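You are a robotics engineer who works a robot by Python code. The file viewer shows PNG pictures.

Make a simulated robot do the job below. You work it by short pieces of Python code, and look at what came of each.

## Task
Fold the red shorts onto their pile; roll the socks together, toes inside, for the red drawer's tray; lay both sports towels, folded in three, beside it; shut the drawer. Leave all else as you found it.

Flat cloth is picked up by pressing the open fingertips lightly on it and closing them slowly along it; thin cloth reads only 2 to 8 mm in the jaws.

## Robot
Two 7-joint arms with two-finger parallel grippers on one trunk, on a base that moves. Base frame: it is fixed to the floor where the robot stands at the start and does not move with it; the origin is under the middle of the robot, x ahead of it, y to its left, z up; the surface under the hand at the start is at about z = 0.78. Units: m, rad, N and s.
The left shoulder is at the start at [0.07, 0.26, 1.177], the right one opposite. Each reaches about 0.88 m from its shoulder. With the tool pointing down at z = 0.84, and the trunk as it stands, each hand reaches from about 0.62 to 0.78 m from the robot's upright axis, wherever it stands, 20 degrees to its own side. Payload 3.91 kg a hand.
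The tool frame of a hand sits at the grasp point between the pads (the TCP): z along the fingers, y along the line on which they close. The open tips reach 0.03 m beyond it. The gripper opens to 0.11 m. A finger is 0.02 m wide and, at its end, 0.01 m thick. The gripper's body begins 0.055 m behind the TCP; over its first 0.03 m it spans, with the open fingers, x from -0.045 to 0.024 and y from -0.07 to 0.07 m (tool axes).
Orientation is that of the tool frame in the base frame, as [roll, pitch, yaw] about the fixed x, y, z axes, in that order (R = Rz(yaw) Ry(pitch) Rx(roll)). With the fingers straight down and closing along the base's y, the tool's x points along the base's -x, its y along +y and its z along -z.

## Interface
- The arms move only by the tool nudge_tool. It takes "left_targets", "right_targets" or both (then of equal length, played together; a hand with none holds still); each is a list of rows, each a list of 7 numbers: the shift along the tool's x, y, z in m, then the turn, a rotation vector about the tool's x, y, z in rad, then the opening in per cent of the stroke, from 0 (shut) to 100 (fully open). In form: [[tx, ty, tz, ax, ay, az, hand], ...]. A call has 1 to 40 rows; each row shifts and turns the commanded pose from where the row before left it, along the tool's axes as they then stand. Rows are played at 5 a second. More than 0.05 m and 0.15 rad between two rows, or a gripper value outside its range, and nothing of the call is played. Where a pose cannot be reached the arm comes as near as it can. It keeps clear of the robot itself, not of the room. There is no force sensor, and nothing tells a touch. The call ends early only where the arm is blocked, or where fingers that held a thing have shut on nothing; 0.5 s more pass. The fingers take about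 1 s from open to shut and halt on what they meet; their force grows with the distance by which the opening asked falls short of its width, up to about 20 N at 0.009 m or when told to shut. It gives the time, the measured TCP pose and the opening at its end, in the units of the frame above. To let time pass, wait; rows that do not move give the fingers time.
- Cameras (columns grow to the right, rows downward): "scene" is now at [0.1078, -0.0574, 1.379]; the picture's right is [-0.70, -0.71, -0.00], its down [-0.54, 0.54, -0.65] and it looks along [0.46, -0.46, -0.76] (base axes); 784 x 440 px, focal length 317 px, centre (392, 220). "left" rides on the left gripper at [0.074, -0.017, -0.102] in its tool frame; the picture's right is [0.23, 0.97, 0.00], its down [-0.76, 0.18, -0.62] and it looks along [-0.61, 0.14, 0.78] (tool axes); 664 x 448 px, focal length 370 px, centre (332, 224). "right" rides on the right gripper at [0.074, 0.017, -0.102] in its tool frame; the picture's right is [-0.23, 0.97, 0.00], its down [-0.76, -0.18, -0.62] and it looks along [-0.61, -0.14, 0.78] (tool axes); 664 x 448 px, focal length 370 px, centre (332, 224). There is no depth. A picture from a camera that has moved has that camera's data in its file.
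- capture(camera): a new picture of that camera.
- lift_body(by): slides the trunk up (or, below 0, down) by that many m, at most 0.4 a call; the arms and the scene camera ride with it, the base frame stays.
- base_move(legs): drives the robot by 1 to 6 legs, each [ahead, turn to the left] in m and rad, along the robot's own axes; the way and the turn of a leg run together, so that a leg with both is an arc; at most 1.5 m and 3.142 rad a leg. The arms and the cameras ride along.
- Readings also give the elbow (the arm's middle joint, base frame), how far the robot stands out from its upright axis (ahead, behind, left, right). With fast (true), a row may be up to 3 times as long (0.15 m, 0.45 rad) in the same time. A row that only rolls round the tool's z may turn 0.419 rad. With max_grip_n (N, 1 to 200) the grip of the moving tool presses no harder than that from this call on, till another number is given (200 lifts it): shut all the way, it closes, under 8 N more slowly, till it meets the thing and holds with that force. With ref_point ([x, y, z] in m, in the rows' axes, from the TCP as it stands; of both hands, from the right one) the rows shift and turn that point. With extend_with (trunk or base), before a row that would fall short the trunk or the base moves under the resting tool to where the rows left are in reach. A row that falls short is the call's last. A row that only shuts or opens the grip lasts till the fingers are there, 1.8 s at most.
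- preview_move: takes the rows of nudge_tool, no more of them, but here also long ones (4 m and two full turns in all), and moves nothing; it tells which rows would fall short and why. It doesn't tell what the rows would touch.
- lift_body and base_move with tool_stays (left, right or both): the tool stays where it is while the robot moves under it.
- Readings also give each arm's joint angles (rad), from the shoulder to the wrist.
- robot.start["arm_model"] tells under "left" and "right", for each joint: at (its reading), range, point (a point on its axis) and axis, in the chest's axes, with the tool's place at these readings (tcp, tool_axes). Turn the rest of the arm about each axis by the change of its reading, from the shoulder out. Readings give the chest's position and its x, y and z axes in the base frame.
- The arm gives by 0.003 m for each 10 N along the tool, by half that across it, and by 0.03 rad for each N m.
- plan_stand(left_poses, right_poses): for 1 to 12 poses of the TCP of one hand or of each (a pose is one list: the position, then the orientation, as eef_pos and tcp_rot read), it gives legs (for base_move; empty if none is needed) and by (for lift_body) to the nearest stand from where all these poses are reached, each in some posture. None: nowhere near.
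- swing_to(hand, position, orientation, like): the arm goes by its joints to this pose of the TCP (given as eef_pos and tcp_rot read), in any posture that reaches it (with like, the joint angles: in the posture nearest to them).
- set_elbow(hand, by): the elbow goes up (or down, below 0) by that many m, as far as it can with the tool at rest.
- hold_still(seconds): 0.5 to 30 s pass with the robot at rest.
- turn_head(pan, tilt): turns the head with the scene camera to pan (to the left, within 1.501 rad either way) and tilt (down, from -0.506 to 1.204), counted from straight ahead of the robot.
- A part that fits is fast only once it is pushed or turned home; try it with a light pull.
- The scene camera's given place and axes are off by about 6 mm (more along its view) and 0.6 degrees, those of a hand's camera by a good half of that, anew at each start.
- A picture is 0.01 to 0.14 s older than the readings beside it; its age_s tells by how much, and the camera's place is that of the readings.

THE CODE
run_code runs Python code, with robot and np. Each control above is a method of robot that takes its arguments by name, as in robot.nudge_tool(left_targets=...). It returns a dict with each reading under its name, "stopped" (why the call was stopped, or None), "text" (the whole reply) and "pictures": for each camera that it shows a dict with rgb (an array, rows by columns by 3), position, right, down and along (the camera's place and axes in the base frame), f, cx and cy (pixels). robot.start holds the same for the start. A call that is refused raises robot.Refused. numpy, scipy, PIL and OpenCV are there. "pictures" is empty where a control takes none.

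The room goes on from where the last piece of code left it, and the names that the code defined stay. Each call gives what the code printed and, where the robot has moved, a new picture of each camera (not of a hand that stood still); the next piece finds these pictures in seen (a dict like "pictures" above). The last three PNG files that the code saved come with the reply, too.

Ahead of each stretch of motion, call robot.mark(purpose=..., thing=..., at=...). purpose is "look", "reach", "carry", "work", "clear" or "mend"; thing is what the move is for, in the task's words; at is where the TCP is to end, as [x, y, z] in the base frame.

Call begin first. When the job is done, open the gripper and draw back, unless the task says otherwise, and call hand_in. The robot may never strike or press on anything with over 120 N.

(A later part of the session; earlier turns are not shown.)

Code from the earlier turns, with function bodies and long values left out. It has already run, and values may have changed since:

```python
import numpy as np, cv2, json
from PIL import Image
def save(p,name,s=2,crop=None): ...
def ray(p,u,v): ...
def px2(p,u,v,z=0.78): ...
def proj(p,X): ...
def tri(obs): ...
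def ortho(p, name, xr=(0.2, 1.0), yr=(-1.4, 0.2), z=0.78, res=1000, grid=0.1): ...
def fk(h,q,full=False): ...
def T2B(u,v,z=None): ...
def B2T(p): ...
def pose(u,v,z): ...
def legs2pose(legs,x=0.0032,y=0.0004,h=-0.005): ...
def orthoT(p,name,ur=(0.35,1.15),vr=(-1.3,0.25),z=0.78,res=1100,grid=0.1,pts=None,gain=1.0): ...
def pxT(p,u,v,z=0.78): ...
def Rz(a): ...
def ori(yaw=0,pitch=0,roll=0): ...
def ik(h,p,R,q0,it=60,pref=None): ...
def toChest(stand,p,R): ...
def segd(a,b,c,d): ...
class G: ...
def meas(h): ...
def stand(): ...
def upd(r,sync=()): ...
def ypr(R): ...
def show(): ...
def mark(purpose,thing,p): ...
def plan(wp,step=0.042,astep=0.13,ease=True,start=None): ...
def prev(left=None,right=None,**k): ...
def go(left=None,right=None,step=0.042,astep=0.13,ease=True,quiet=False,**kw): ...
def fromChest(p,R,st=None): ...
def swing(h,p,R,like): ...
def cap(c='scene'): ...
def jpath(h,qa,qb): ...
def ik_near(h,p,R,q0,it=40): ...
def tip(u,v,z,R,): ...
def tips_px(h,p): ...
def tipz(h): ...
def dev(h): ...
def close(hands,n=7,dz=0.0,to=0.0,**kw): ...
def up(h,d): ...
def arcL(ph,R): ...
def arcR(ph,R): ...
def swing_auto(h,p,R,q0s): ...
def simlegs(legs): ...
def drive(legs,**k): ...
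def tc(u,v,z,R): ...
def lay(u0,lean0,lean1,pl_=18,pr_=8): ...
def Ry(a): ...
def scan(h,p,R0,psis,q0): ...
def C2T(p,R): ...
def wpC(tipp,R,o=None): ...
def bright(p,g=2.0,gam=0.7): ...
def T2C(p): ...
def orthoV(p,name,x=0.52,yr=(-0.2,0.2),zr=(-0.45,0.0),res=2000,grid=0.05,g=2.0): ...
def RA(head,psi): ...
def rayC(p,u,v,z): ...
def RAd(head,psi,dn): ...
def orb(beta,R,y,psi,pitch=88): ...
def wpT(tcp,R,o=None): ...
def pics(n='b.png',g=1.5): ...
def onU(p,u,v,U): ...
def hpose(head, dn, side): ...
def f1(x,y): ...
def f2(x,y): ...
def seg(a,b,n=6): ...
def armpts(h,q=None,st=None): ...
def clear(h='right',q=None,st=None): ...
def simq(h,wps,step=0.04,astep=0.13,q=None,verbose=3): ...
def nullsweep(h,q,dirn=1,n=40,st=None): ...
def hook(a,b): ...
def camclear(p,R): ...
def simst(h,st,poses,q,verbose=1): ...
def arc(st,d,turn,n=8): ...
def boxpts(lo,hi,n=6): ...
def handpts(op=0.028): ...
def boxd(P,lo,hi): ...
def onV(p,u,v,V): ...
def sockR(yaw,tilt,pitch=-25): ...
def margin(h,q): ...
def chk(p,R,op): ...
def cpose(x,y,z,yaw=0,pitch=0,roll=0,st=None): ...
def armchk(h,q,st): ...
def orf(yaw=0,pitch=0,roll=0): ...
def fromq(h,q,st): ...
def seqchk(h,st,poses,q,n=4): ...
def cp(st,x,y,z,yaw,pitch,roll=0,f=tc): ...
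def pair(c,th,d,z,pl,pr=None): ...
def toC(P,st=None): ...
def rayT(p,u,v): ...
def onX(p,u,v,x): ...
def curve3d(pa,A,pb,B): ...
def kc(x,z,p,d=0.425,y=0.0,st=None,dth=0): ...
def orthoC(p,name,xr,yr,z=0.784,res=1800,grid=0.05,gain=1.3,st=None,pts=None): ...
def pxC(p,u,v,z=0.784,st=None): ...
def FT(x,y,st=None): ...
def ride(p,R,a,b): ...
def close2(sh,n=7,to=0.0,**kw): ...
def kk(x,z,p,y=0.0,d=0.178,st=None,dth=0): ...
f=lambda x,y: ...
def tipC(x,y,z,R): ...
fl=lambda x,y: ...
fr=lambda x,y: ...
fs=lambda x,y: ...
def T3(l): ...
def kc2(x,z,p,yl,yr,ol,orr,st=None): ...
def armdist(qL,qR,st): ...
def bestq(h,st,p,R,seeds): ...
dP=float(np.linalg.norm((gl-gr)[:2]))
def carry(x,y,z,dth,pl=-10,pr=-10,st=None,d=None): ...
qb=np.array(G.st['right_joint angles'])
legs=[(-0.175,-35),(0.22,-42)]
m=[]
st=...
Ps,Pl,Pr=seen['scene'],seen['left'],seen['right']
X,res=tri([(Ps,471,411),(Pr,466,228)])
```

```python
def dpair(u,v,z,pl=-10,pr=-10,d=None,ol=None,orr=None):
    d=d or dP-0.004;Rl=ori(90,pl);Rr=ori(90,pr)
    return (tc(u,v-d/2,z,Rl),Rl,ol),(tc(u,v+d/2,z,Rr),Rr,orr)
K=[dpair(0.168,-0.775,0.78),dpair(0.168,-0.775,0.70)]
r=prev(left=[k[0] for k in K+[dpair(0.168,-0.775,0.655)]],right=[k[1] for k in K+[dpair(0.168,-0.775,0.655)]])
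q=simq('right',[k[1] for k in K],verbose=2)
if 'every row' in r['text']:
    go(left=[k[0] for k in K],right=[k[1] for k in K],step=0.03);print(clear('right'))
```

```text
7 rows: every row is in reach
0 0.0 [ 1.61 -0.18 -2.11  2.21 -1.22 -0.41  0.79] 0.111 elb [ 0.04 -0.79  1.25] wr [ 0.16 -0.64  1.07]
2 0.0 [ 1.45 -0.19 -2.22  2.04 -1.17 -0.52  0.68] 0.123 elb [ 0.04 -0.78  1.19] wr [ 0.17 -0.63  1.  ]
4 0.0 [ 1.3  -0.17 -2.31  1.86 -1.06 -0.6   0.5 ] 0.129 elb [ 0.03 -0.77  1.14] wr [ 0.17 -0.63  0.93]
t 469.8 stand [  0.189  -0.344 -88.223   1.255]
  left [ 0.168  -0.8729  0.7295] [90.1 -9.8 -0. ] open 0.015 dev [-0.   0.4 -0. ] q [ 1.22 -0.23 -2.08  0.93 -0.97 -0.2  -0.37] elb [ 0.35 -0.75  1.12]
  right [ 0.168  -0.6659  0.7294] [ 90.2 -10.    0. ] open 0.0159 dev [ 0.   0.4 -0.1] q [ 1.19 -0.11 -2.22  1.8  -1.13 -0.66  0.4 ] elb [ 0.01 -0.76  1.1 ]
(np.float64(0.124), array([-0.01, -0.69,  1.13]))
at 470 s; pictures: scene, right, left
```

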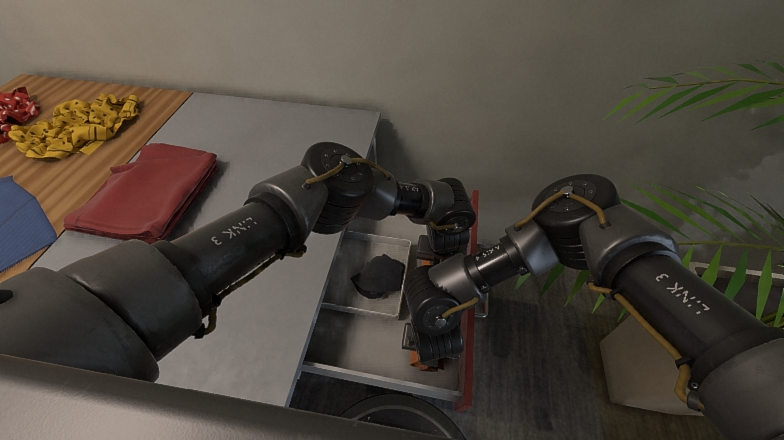

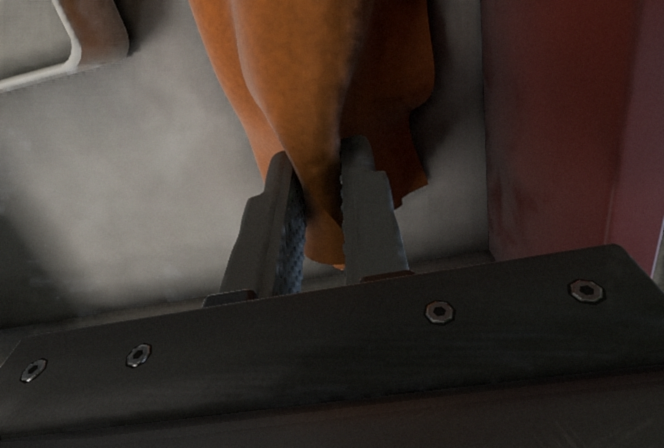

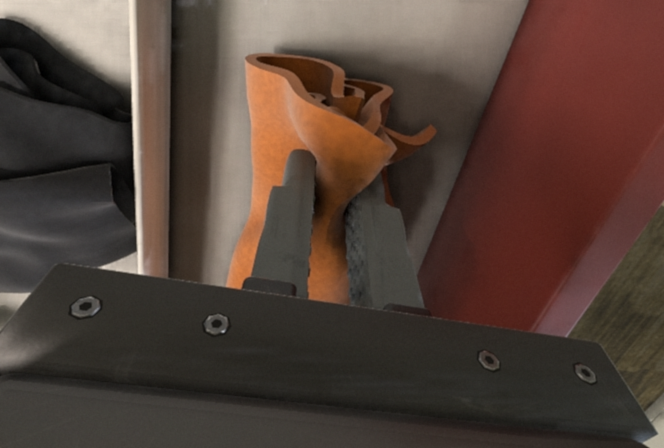

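```python
k=dpair(0.168,-0.775,0.68)
go(left=[k[0]],right=[k[1]],step=0.008)
save(bright(cap('right'),2.0),'a.png',1.5)
```

```text
t 471.7 stand [  0.189  -0.344 -88.223   1.256]
  left [ 0.1681 -0.8725  0.7111] [89.9 -9.8  0. ] open 0.0153 dev [0.1 0.8 1.6] q [ 1.18 -0.25 -2.11  0.85 -0.93 -0.18 -0.41] elb [ 0.34 -0.74  1.1 ]
  right [ 0.1685 -0.6654  0.71  ] [ 90.1 -10.    0. ] open 0.0159 dev [0.5 0.9 0.5] q [ 1.12 -0.07 -2.18  1.73 -1.13 -0.7   0.3 ] elb [-0.   -0.75  1.08]
at 472 s; pictures: scene, right, left, a.png
```

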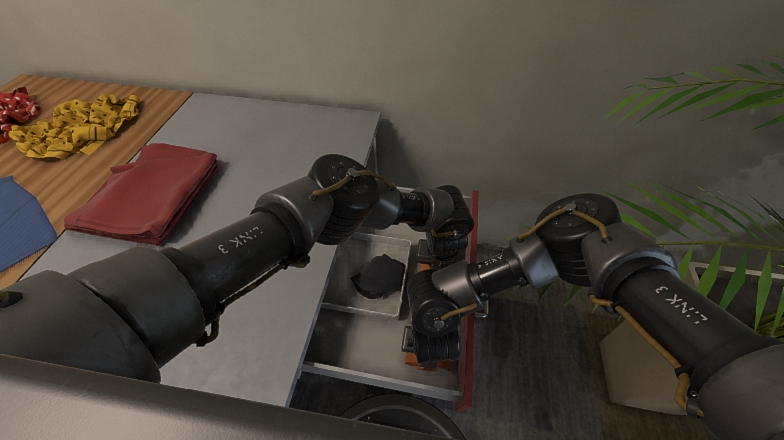

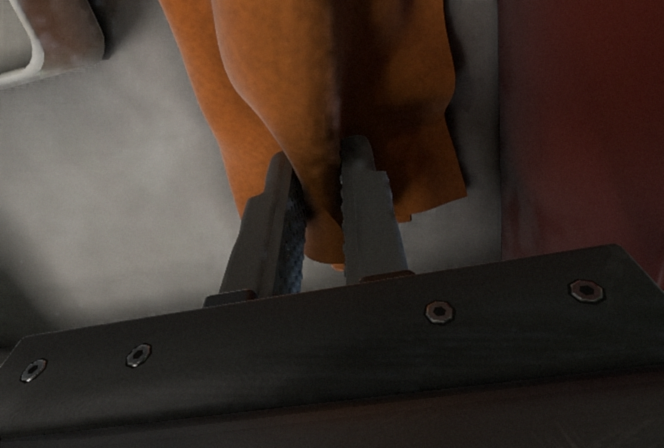

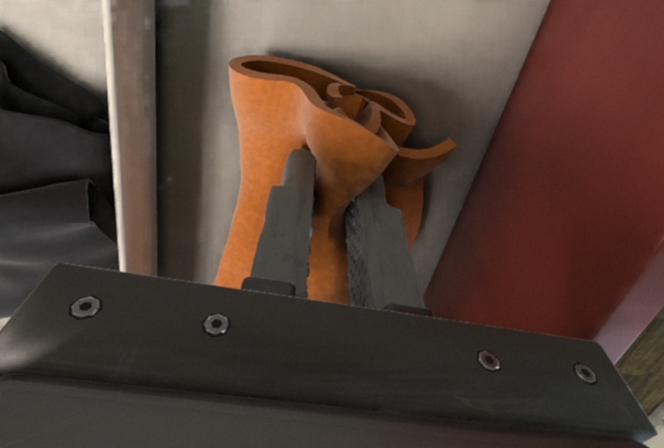

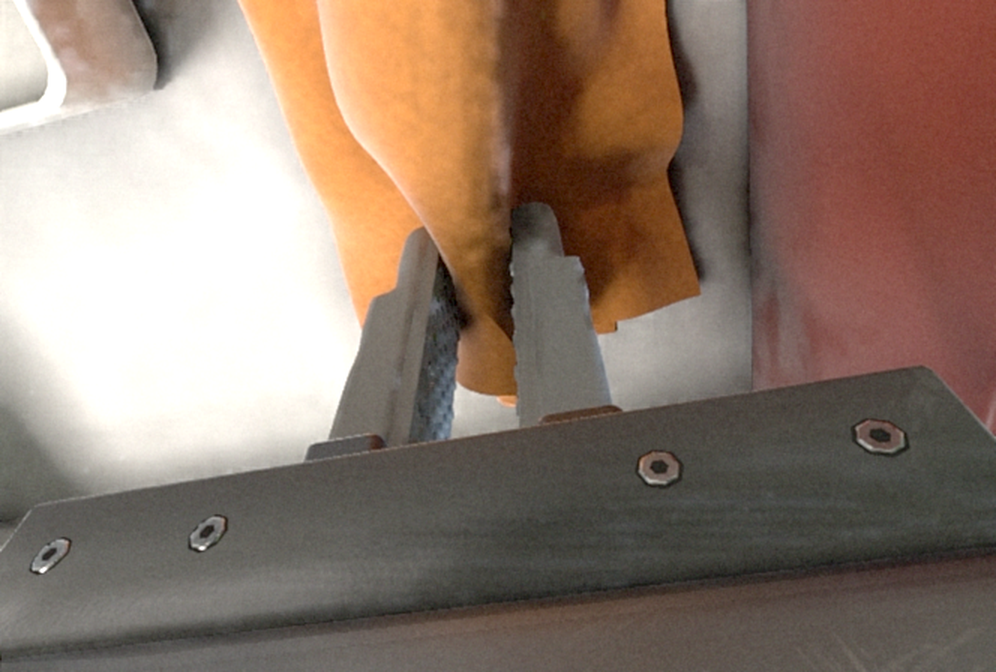

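```python
Pr3,Pl3=seen['right'],seen['left']
X,res=tri([(Pr,212,41),(Pr3,37,72)]);print('rim corner',B2T(X).round(3),res)
X,res=tri([(Pr,229,37),(Pr3,102,58)]);print('tray foot',B2T(X).round(3),res)
for z in (0.69,0.695,0.70): print(z,pxT(Pl3,109,100,z).round(3),pxT(Pl,232,100,z).round(3),pxT(Pr3,37,72,z).round(3))
for z in (0.655,0.665): print(z,'tray foot',pxT(Pl3,156,100,z).round(3),'panel foot',pxT(Pl3,500,120,z).round(3),pxT(Pr3,499,120,z).round(3))
mark('clear','orange sports towel',dpair(0.168,-0.775,0.71)[0][0])
k=dpair(0.168,-0.775,0.679)
go(left=[k[0]],right=[k[1]],quiet=True)
G.op['left']=G.op['right']=14
close2({'left':[0,0,0],'right':[0,0,0]},n=5,to=55.0)
```

```text
rim corner [ 0.251 -0.729  0.7  ] [array([0.3, 1.7]), array([-1.8, -3.9])]
tray foot [ 0.246 -0.729  0.672] [array([0.3, 1.6]), array([-1.3, -3.4])]
0.69 [ 0.249 -0.889  0.69 ] [ 0.242 -0.857  0.69 ] [ 0.259 -0.728  0.69 ]
0.695 [ 0.246 -0.891  0.695] [ 0.241 -0.858  0.695] [ 0.255 -0.728  0.695]
0.7 [ 0.244 -0.892  0.7  ] [ 0.24  -0.859  0.7  ] [ 0.251 -0.727  0.7  ]
0.655 tray foot [ 0.246 -0.883  0.655] panel foot [ 0.094 -0.908  0.655] [ 0.094 -0.667  0.655]
0.665 tray foot [ 0.242 -0.886  0.665] panel foot [ 0.099 -0.909  0.665] [ 0.097 -0.67   0.665]
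closed [('left', 0.06, array([0.1, 0.4, 0.5])), ('right', 0.0609, array([ 0.4,  1.1, -0.4]))]
at 474 s; pictures: scene, right, left
```

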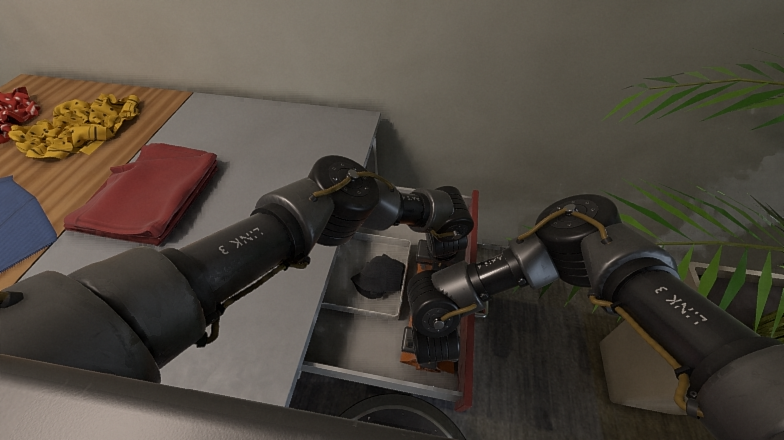

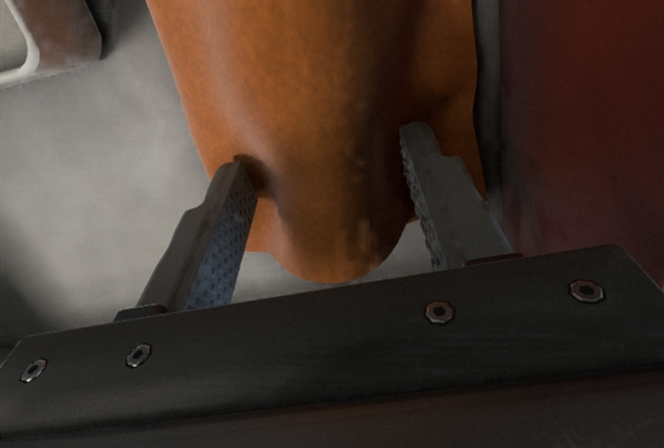

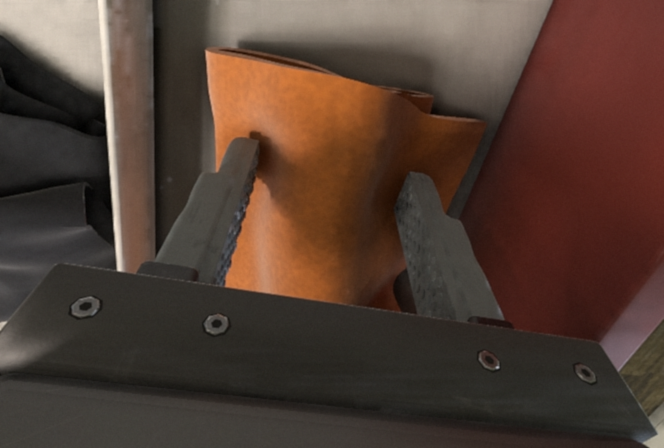

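```python
Rt=ori(90,-3)
wl=[(tc(0.172,-0.876,0.712,ori(90,-9)),ori(90,-9),50),(tc(0.212,-0.852,0.716,Rt),Rt,12),(tc(0.228,-0.843,0.700,Rt),Rt,0),(tc(0.229,-0.843,0.685,Rt),Rt,0)]
r=prev(left=wl+[(tc(0.262,-0.843,0.685,Rt),Rt,0)],step=0.02)
mark('work','tray (make room for the towels)',tc(0.262,-0.843,0.685,Rt))
if 'every row' in r['text']:
    go(left=wl,step=0.02)
    a=cap('left')
    go(left=[(tc(0.239,-0.843,0.685,Rt),Rt,0)],step=0.005)
    b=cap('left');save(np.hstack([a['rgb'],b['rgb']]),'a.png',1)
```

```text
9 rows: every row is in reach
t 475.8 stand [  0.189  -0.344 -88.223   1.256]
  left [ 0.2291 -0.8405  0.7151] [90.  -3.2 -0. ] open 0.0 dev [0.1 0.9 0.1] q [ 1.19 -0.05 -2.02  1.12 -1.01 -0.21 -0.39] elb [ 0.41 -0.75  1.1 ]
  right [ 0.1684 -0.6653  0.7081] [ 90.2 -10.   -0. ] open 0.0609 dev [ 0.4  1.  -0.4] q [ 1.12 -0.07 -2.18  1.73 -1.12 -0.7   0.29] elb [-0.   -0.75  1.08]
t 476.7 stand [  0.189  -0.344 -88.223   1.256]
  left [ 0.2389 -0.8411  0.7148] [90.  -3.3 -0. ] open 0.0 dev [-0.1  0.3 -0.2] q [ 1.2  -0.03 -2.02  1.14 -1.   -0.22 -0.4 ] elb [ 0.42 -0.76  1.1 ]
  right [ 0.1685 -0.6652  0.7081] [ 90.2 -10.   -0. ] open 0.0609 dev [ 0.5  1.1 -0.4] q [ 1.12 -0.07 -2.18  1.73 -1.12 -0.7   0.29] elb [-0.   -0.75  1.08]
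at 477 s; pictures: scene, left, a.png
```

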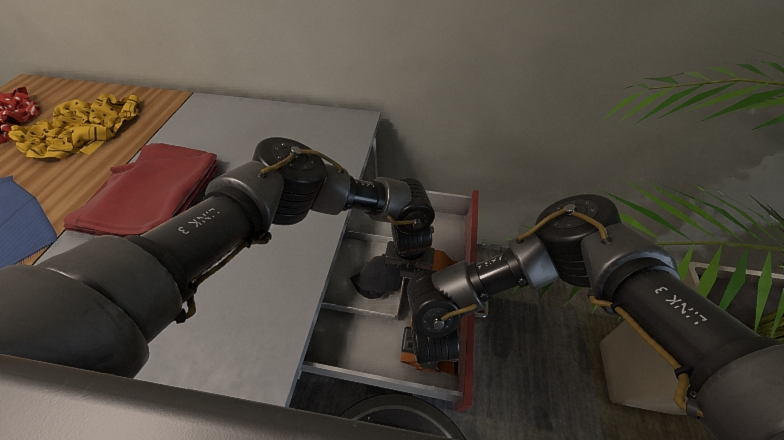

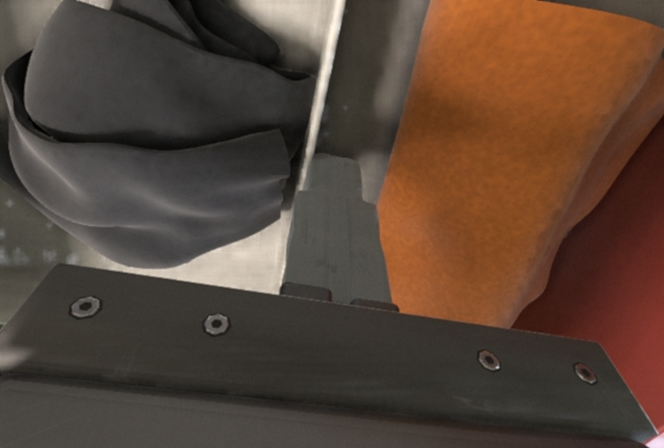

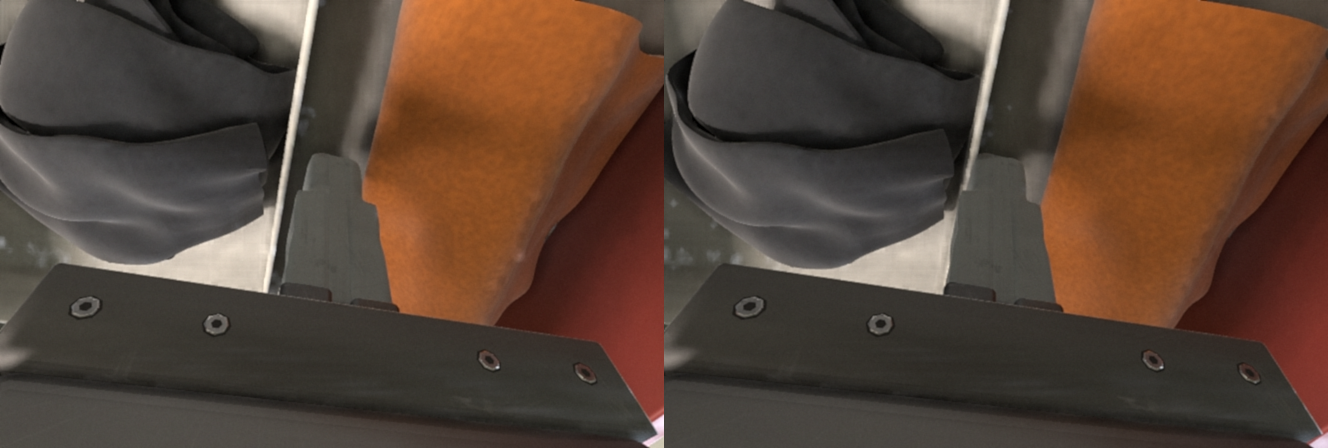

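```python
go(left=[(tc(0.243,-0.843,0.685,Rt),Rt,0)],step=0.005,quiet=True);d1=dev('left');print(d1)
if d1[0]>-1.2:
    go(left=[(tc(0.247,-0.843,0.685,Rt),Rt,0)],step=0.005,quiet=True);d1=dev('left');print(d1)
    if d1[0]>-1.2:
        go(left=[(tc(0.263,-0.843,0.685,Rt),Rt,0)],step=0.006)
```

```text
[-0.5  1.5 -0.3]
[0.  0.6 0.5]
t 479.9 stand [  0.189  -0.344 -88.223   1.256]
  left [ 0.2629 -0.8407  0.7152] [90.  -3.3 -0. ] open 0.0 dev [-0.1  0.8  0.2] q [ 1.2   0.04 -2.02  1.2  -0.99 -0.24 -0.41] elb [ 0.45 -0.76  1.11]
  right [ 0.1684 -0.6652  0.7081] [ 90.2 -10.   -0. ] open 0.0609 dev [ 0.4  1.1 -0.4] q [ 1.12 -0.07 -2.18  1.73 -1.12 -0.7   0.29] elb [-0.   -0.75  1.08]
at 480 s; pictures: scene, left
```

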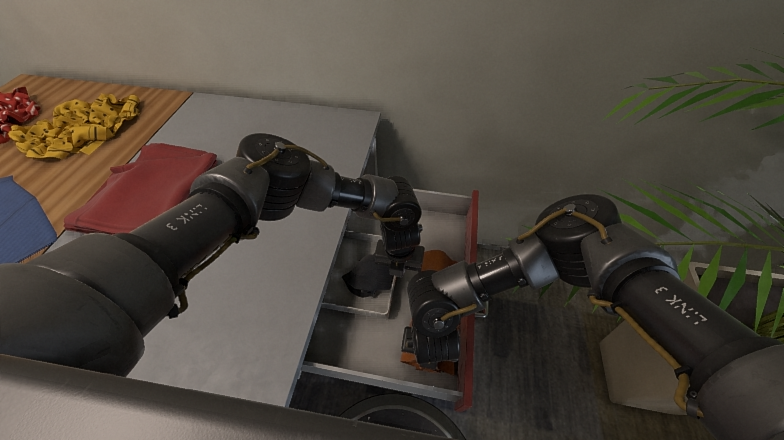

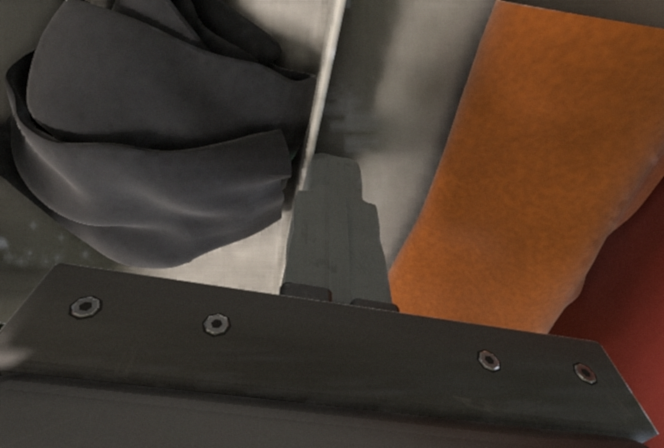

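```python
k=dpair(0.168,-0.775,0.6715,ol=55,orr=55)
mark('work','orange sports towel',k[0][0])
wl=[(tc(0.252,-0.845,0.70,Rt),Rt,5),(tc(0.21,-0.862,0.722,ori(90,-7)),ori(90,-7),35),(tc(0.168,-0.8785,0.715,k[0][1]),k[0][1],55),(tc(0.168,-0.8785,0.682,k[0][1]),k[0][1],55)]
go(left=wl,step=0.022,quiet=True)
go(left=[k[0]],right=[k[1]],step=0.006)
```

```text
t 482.7 stand [  0.189  -0.344 -88.223   1.256]
  left [ 0.1682 -0.8729  0.7012] [90.  -9.8  0.2] open 0.0609 dev [0.2 0.4 0.2] q [ 1.13 -0.25 -2.06  0.79 -0.93 -0.21 -0.48] elb [ 0.34 -0.73  1.09]
  right [ 0.1684 -0.6657  0.7012] [ 90.2 -10.   -0. ] open 0.0609 dev [0.4 0.6 0.2] q [ 1.1  -0.07 -2.19  1.7  -1.1  -0.7   0.26] elb [-0.01 -0.75  1.07]
at 483 s; pictures: scene, right, left
```

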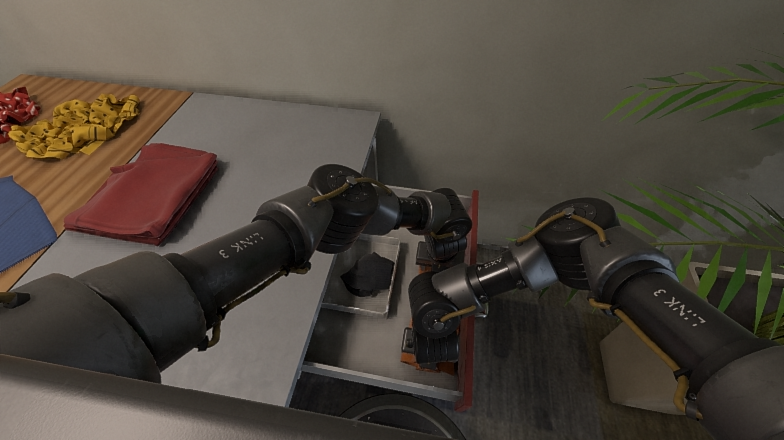

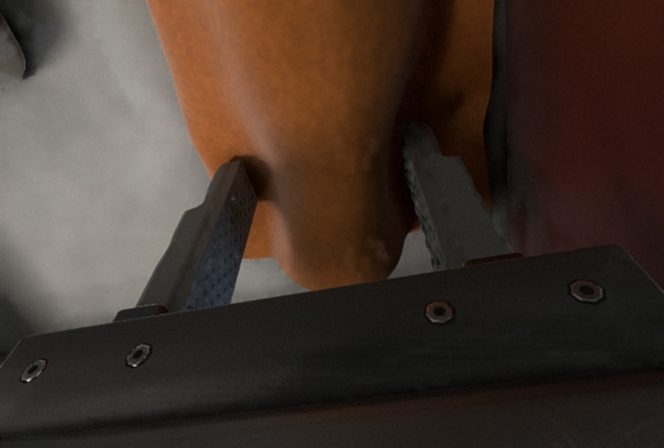

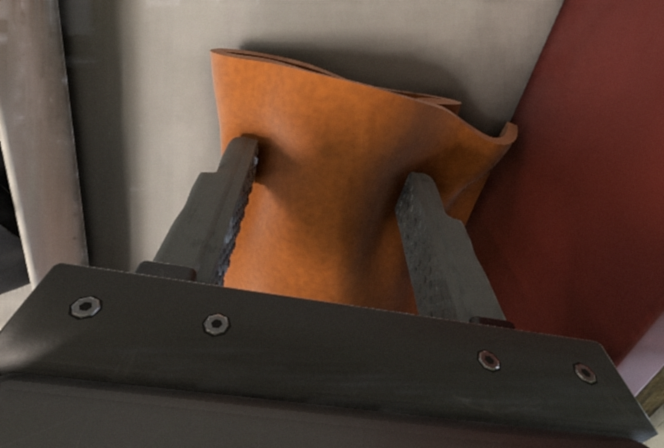

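```python
z=0.6715
for i in range(3):
    z-=0.0035;k=dpair(0.168,-0.775,z,ol=55,orr=55);go(left=[k[0]],right=[k[1]],quiet=True);print(round(z,4),dev('left'),dev('right'))
    if min(dev('left')[2],dev('right')[2])>1.0 or max(dev('left')[2],dev('right')[2])>2.5: break
zD=z
if min(dev('left')[2],dev('right')[2])>0.6:
    close2({'left':[0.018,0,0],'right':[0.018,0,0]},n=6,to=92.0)
```

```text
0.668 [-0.1  0.6  1. ] [0.4 0.8 0.7]
0.6645 [-0.6  0.6  2.4] [0.6 1.  1.1]
closed [('left', 0.1014, array([-0.3,  1.1,  0.6])), ('right', 0.1008, array([0.2, 0.9, 0.7]))]
at 486 s; pictures: scene, right, left
```

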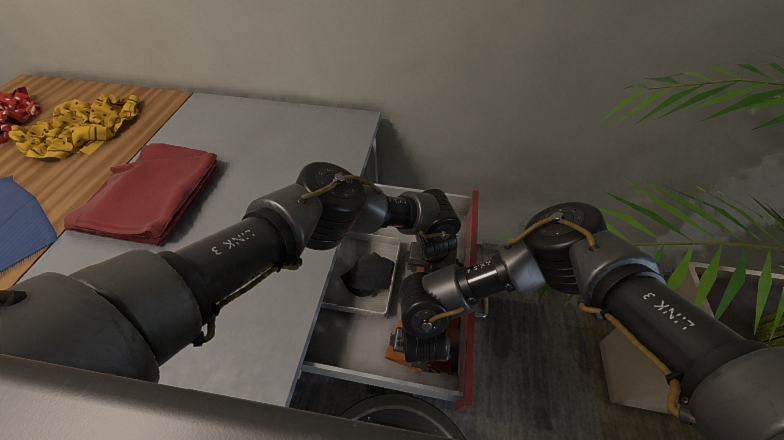

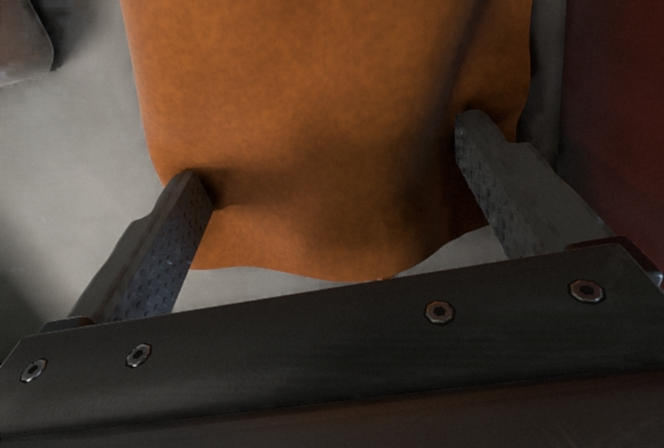

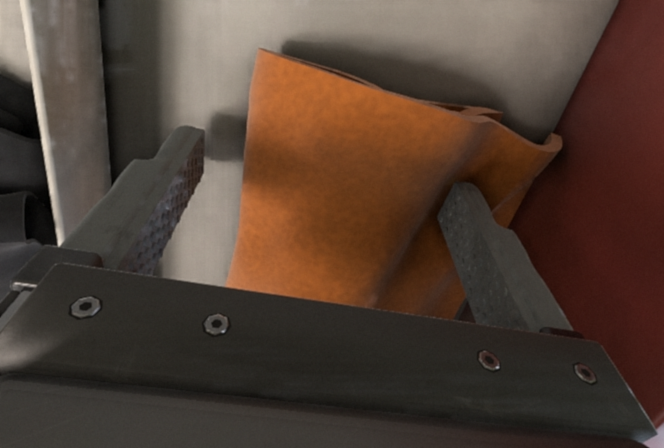

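```python
mark('clear','orange sports towel',G.cmd['right'][0]+[0,0.03,0.11])
wl=[(G.cmd['left'][0]+[0,0,0.03],None,85),(G.cmd['left'][0]+[0.005,-0.005,0.075],None,60)];wr=[(G.cmd['right'][0]+[0,0,0.03],None,85),(G.cmd['right'][0]+[0.0,0.0,0.11],None,60)]
r=prev(left=wl,right=wr)
if 'every row' in r['text']: go(left=wl,right=wr,step=0.03)
Pl,Pr=cap('left'),cap('right')
a=orthoT(Pl,None,(0.05,0.32),(-0.98,-0.58),z=0.67,res=2200,grid=0.02,gain=1.3);b=orthoT(Pr,None,(0.05,0.32),(-0.98,-0.58),z=0.67,res=2200,grid=0.02,gain=1.8)
Image.fromarray(np.vstack([a,b])).save('a.png')
```

```text
4 rows: every row is in reach
t 487.3 stand [  0.189  -0.344 -88.223   1.256]
  left [ 0.1907 -0.8778  0.7691] [ 90.  -10.1   0.1] open 0.0663 dev [-0.3  0.4  0.1] q [ 1.29 -0.13 -2.    1.12 -1.04 -0.26 -0.33] elb [ 0.39 -0.76  1.14]
  right [ 0.1862 -0.6656  0.8045] [ 90.  -10.2  -0.2] open 0.0663 dev [0.2 0.7 0.5] q [ 1.37 -0.19 -2.16  1.97 -1.24 -0.54  0.65] elb [ 0.04 -0.78  1.17]
at 487 s; pictures: scene, right, left, a.png
```

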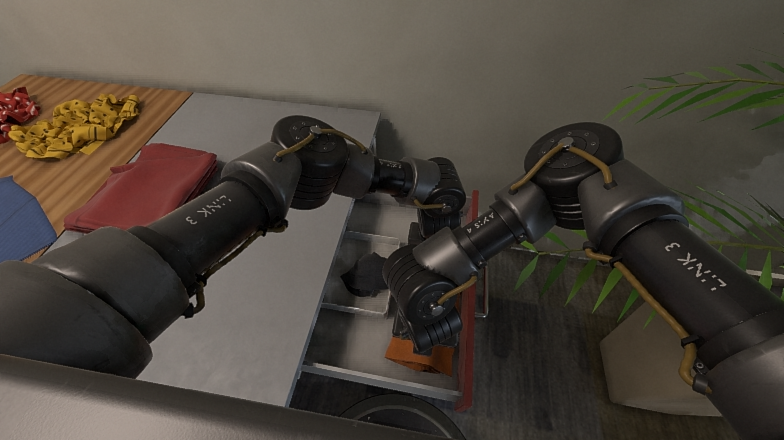

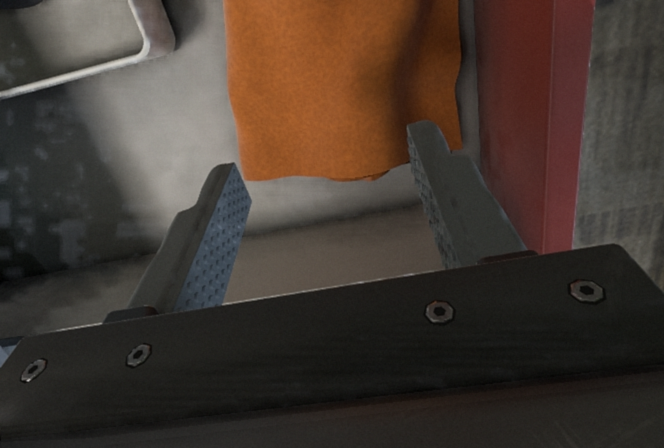

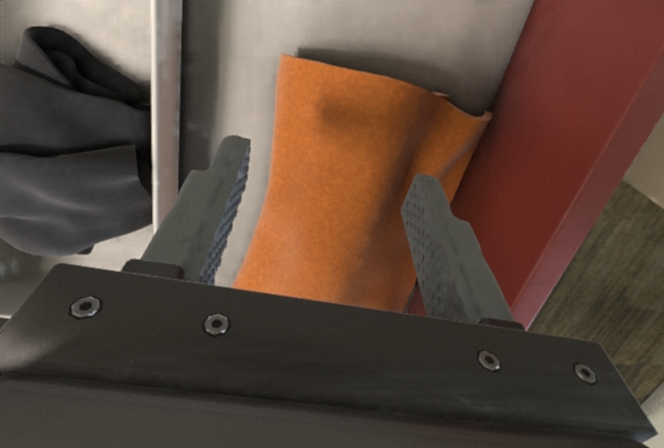

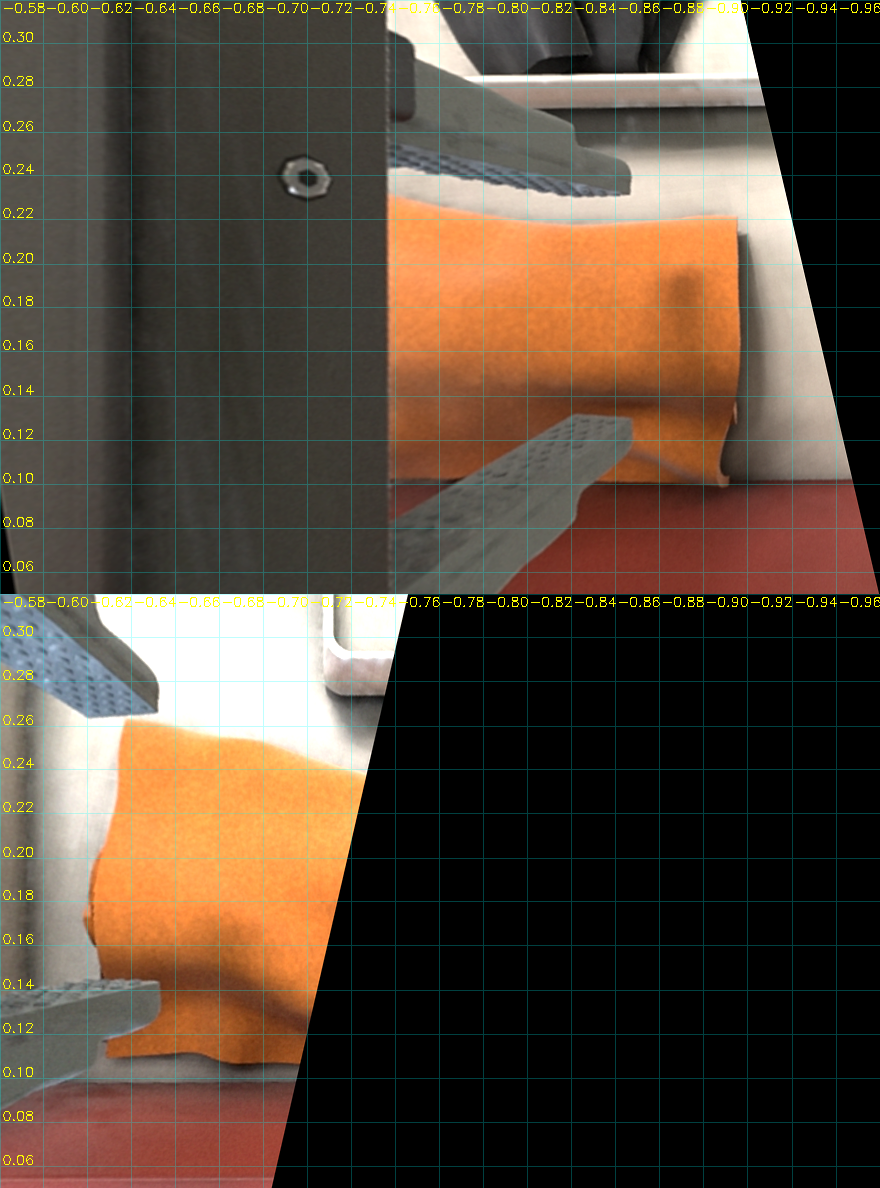

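```python
Rl_=ori(90,-10)
def dp2(ul,ur,z,zr=None,vl=-0.868,vr=-0.675,o=0): return (tip(ul,vl,z,Rl_),Rl_,o),(tip(ur,vr,zr or z,Rl_),Rl_,o)
mark('mend','orange sports towel',dp2(0.25,0.25,0.66)[0][0])
K=[dp2(0.201,0.228,0.70),dp2(0.201,0.228,0.661)]
r=prev(left=[k[0] for k in K],right=[k[1] for k in K])
if 'every row' in r['text']:
    go(left=[k[0] for k in K],right=[k[1] for k in K],step=[0.025,0.012])
```

```text
5 rows: every row is in reach
t 489.3 stand [  0.189  -0.344 -88.223   1.255]
  left [ 0.2004 -0.8724  0.6965] [ 90.1 -10.2   0.2] open 0.0 dev [-0.6  0.2  4.2] q [ 1.15 -0.16 -2.08  0.91 -0.9  -0.24 -0.45] elb [ 0.37 -0.74  1.09]
  right [ 0.2287 -0.6784  0.6939] [ 90.  -10.2  -0.1] open 0.0 dev [0.7 1.2 1.6] q [ 1.05 -0.18 -2.1   1.48 -1.13 -0.65  0.16] elb [ 0.03 -0.73  1.06]
at 489 s; pictures: scene, right, left
```

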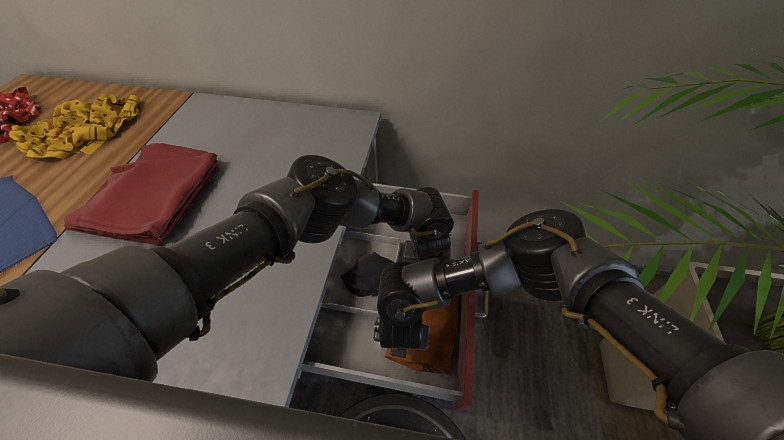

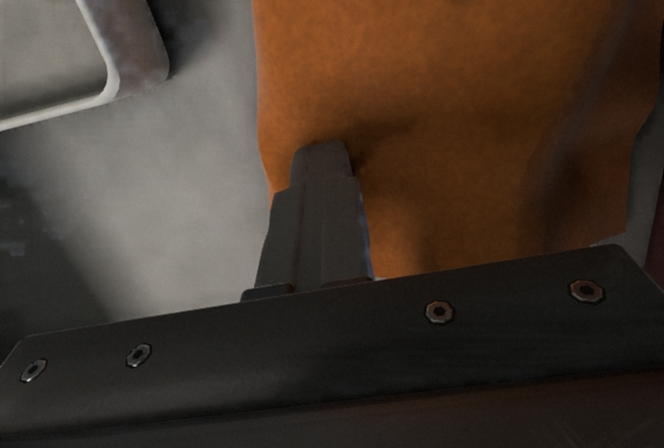

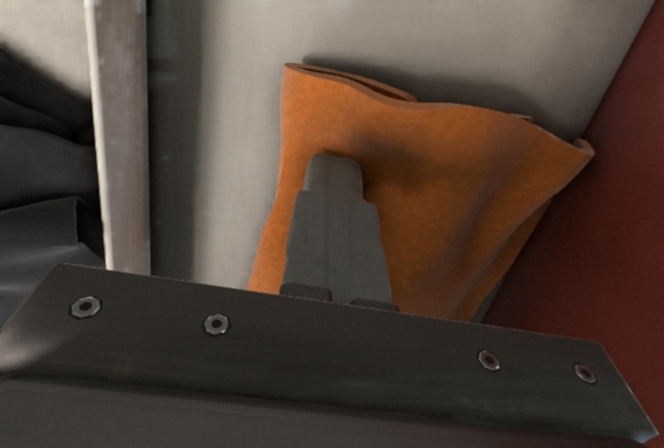

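```python
K=[dp2(0.204,0.229,0.663,0.6607),dp2(0.252,0.248,0.663,0.6607)]
go(left=[k[0] for k in K],right=[k[1] for k in K],step=0.01)
save(cap('left'),'a.png',2)
```

```text
t 491.2 stand [  0.189  -0.344 -88.223   1.255]
  left [ 0.2503 -0.8719  0.6967] [ 90.1 -10.1   0.3] open 0.0 dev [-1.7  0.8  2.4] q [ 1.18 -0.02 -2.08  1.08 -0.87 -0.28 -0.46] elb [ 0.43 -0.75  1.1 ]
  right [ 0.2479 -0.6793  0.6937] [ 90.  -10.2  -0.1] open 0.0 dev [-0.1  0.3  1.7] q [ 1.04 -0.22 -2.09  1.42 -1.13 -0.63  0.15] elb [ 0.05 -0.73  1.06]
at 491 s; pictures: scene, right, left, a.png
```

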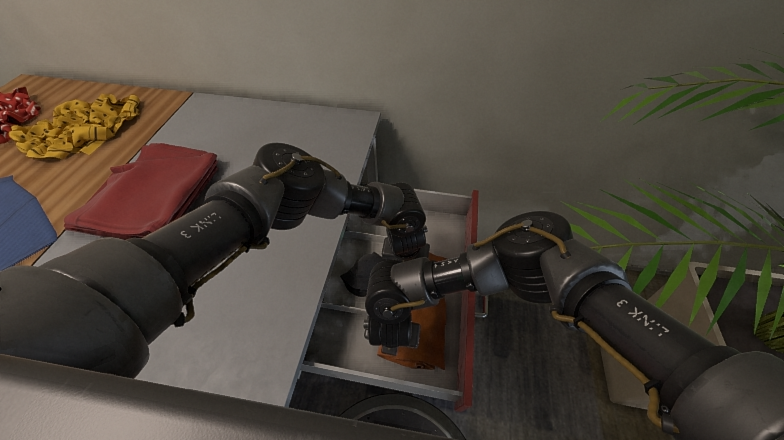

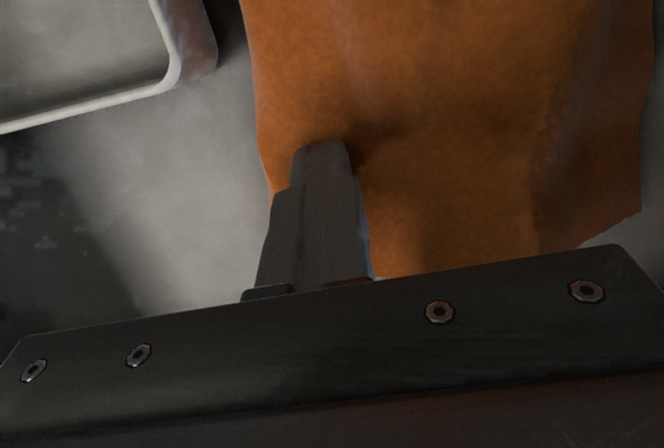

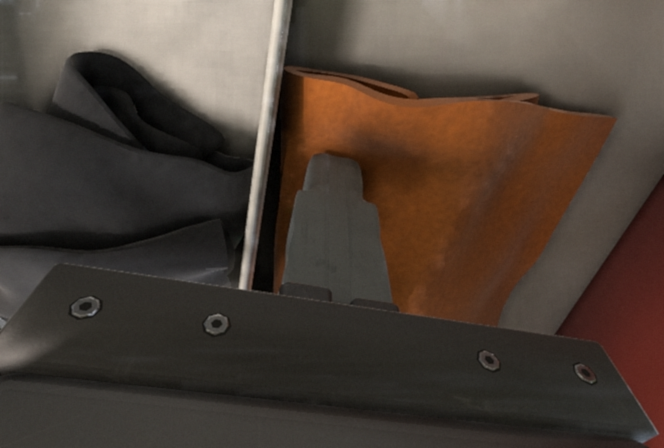

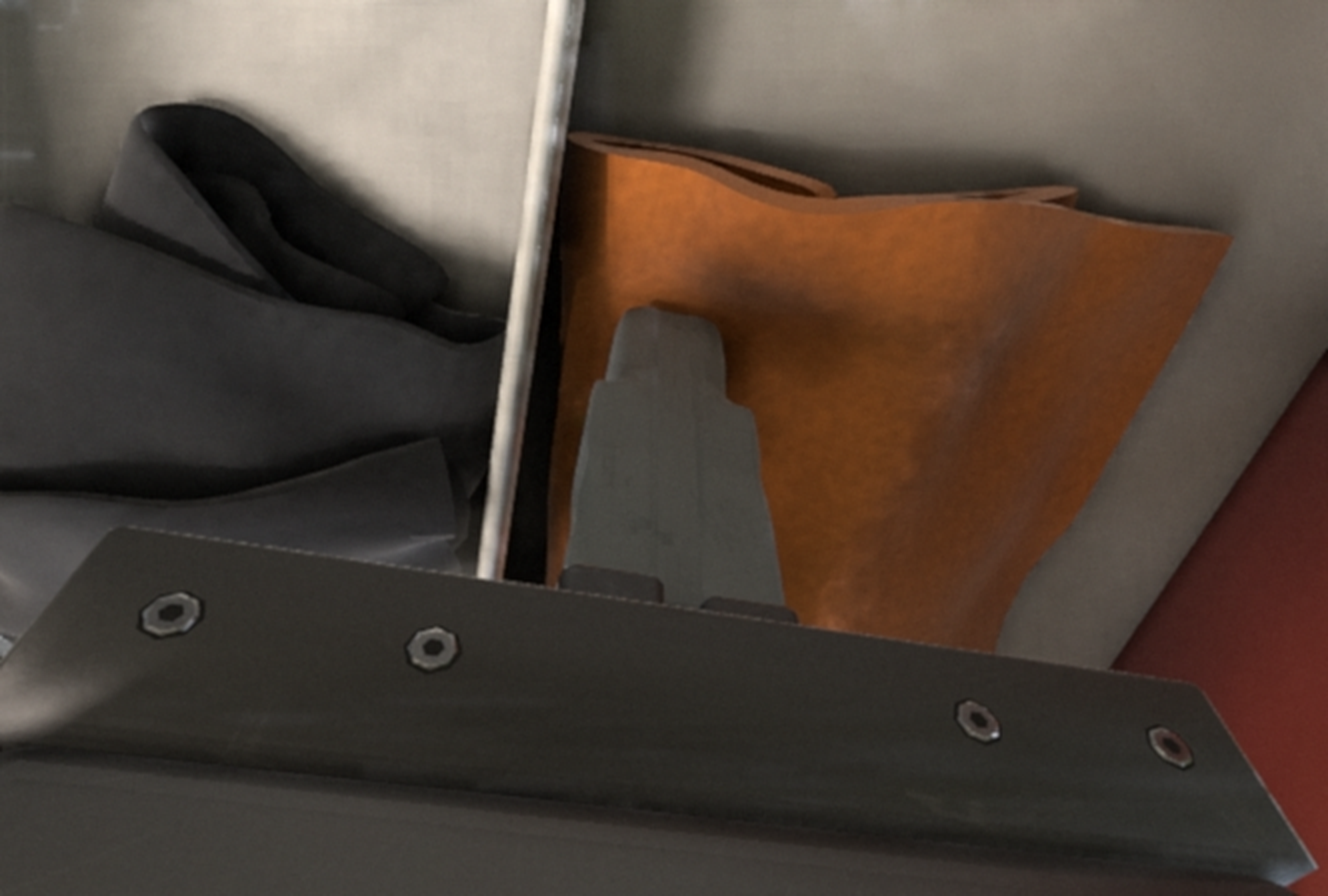

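```python
def avg(c,n=6,g=1.0,gam=1.0):
    ims=[cap(c) for _ in range(n)];P=dict(ims[0]);P['rgb']=np.clip(255*(np.mean([i['rgb'].astype(float) for i in ims],0)*g/255)**gam,0,255).astype(np.uint8);return P
Pm=avg('scene',8,2.2,0.8);save(Pm,'a.png',10,(365,290,475,385))
Pl=avg('left',4,1.3,0.8);save(Pl,'b.png',4,(270,40,630,330))
Pr=avg('right',4,1.8,0.8);save(Pr,'c.png',2.5,(230,0,664,300))
for u,v in ((285,68),(416,97),(490,99),(538,95),(614,119),(500,320)): print((u,v),pxT(Pl,u,v,0.665).round(3))
for u,v in ((640,210),(652,5),(272,185),(240,5)): print((u,v),pxT(Pr,u,v,0.665).round(3))
```

```text
(285, 68) [ 0.275 -0.911  0.665]
(416, 97) [ 0.225 -0.911  0.665]
(490, 99) [ 0.196 -0.917  0.665]
(538, 95) [ 0.178 -0.923  0.665]
(614, 119) [ 0.143 -0.921  0.665]
(500, 320) [ 0.142 -0.812  0.665]
(640, 210) [ 0.127 -0.639  0.665]
(652, 5) [ 0.134 -0.716  0.665]
(272, 185) [ 0.274 -0.682  0.665]
(240, 5) [ 0.265 -0.746  0.665]
at 492 s; pictures: a.png, b.png, c.png
```

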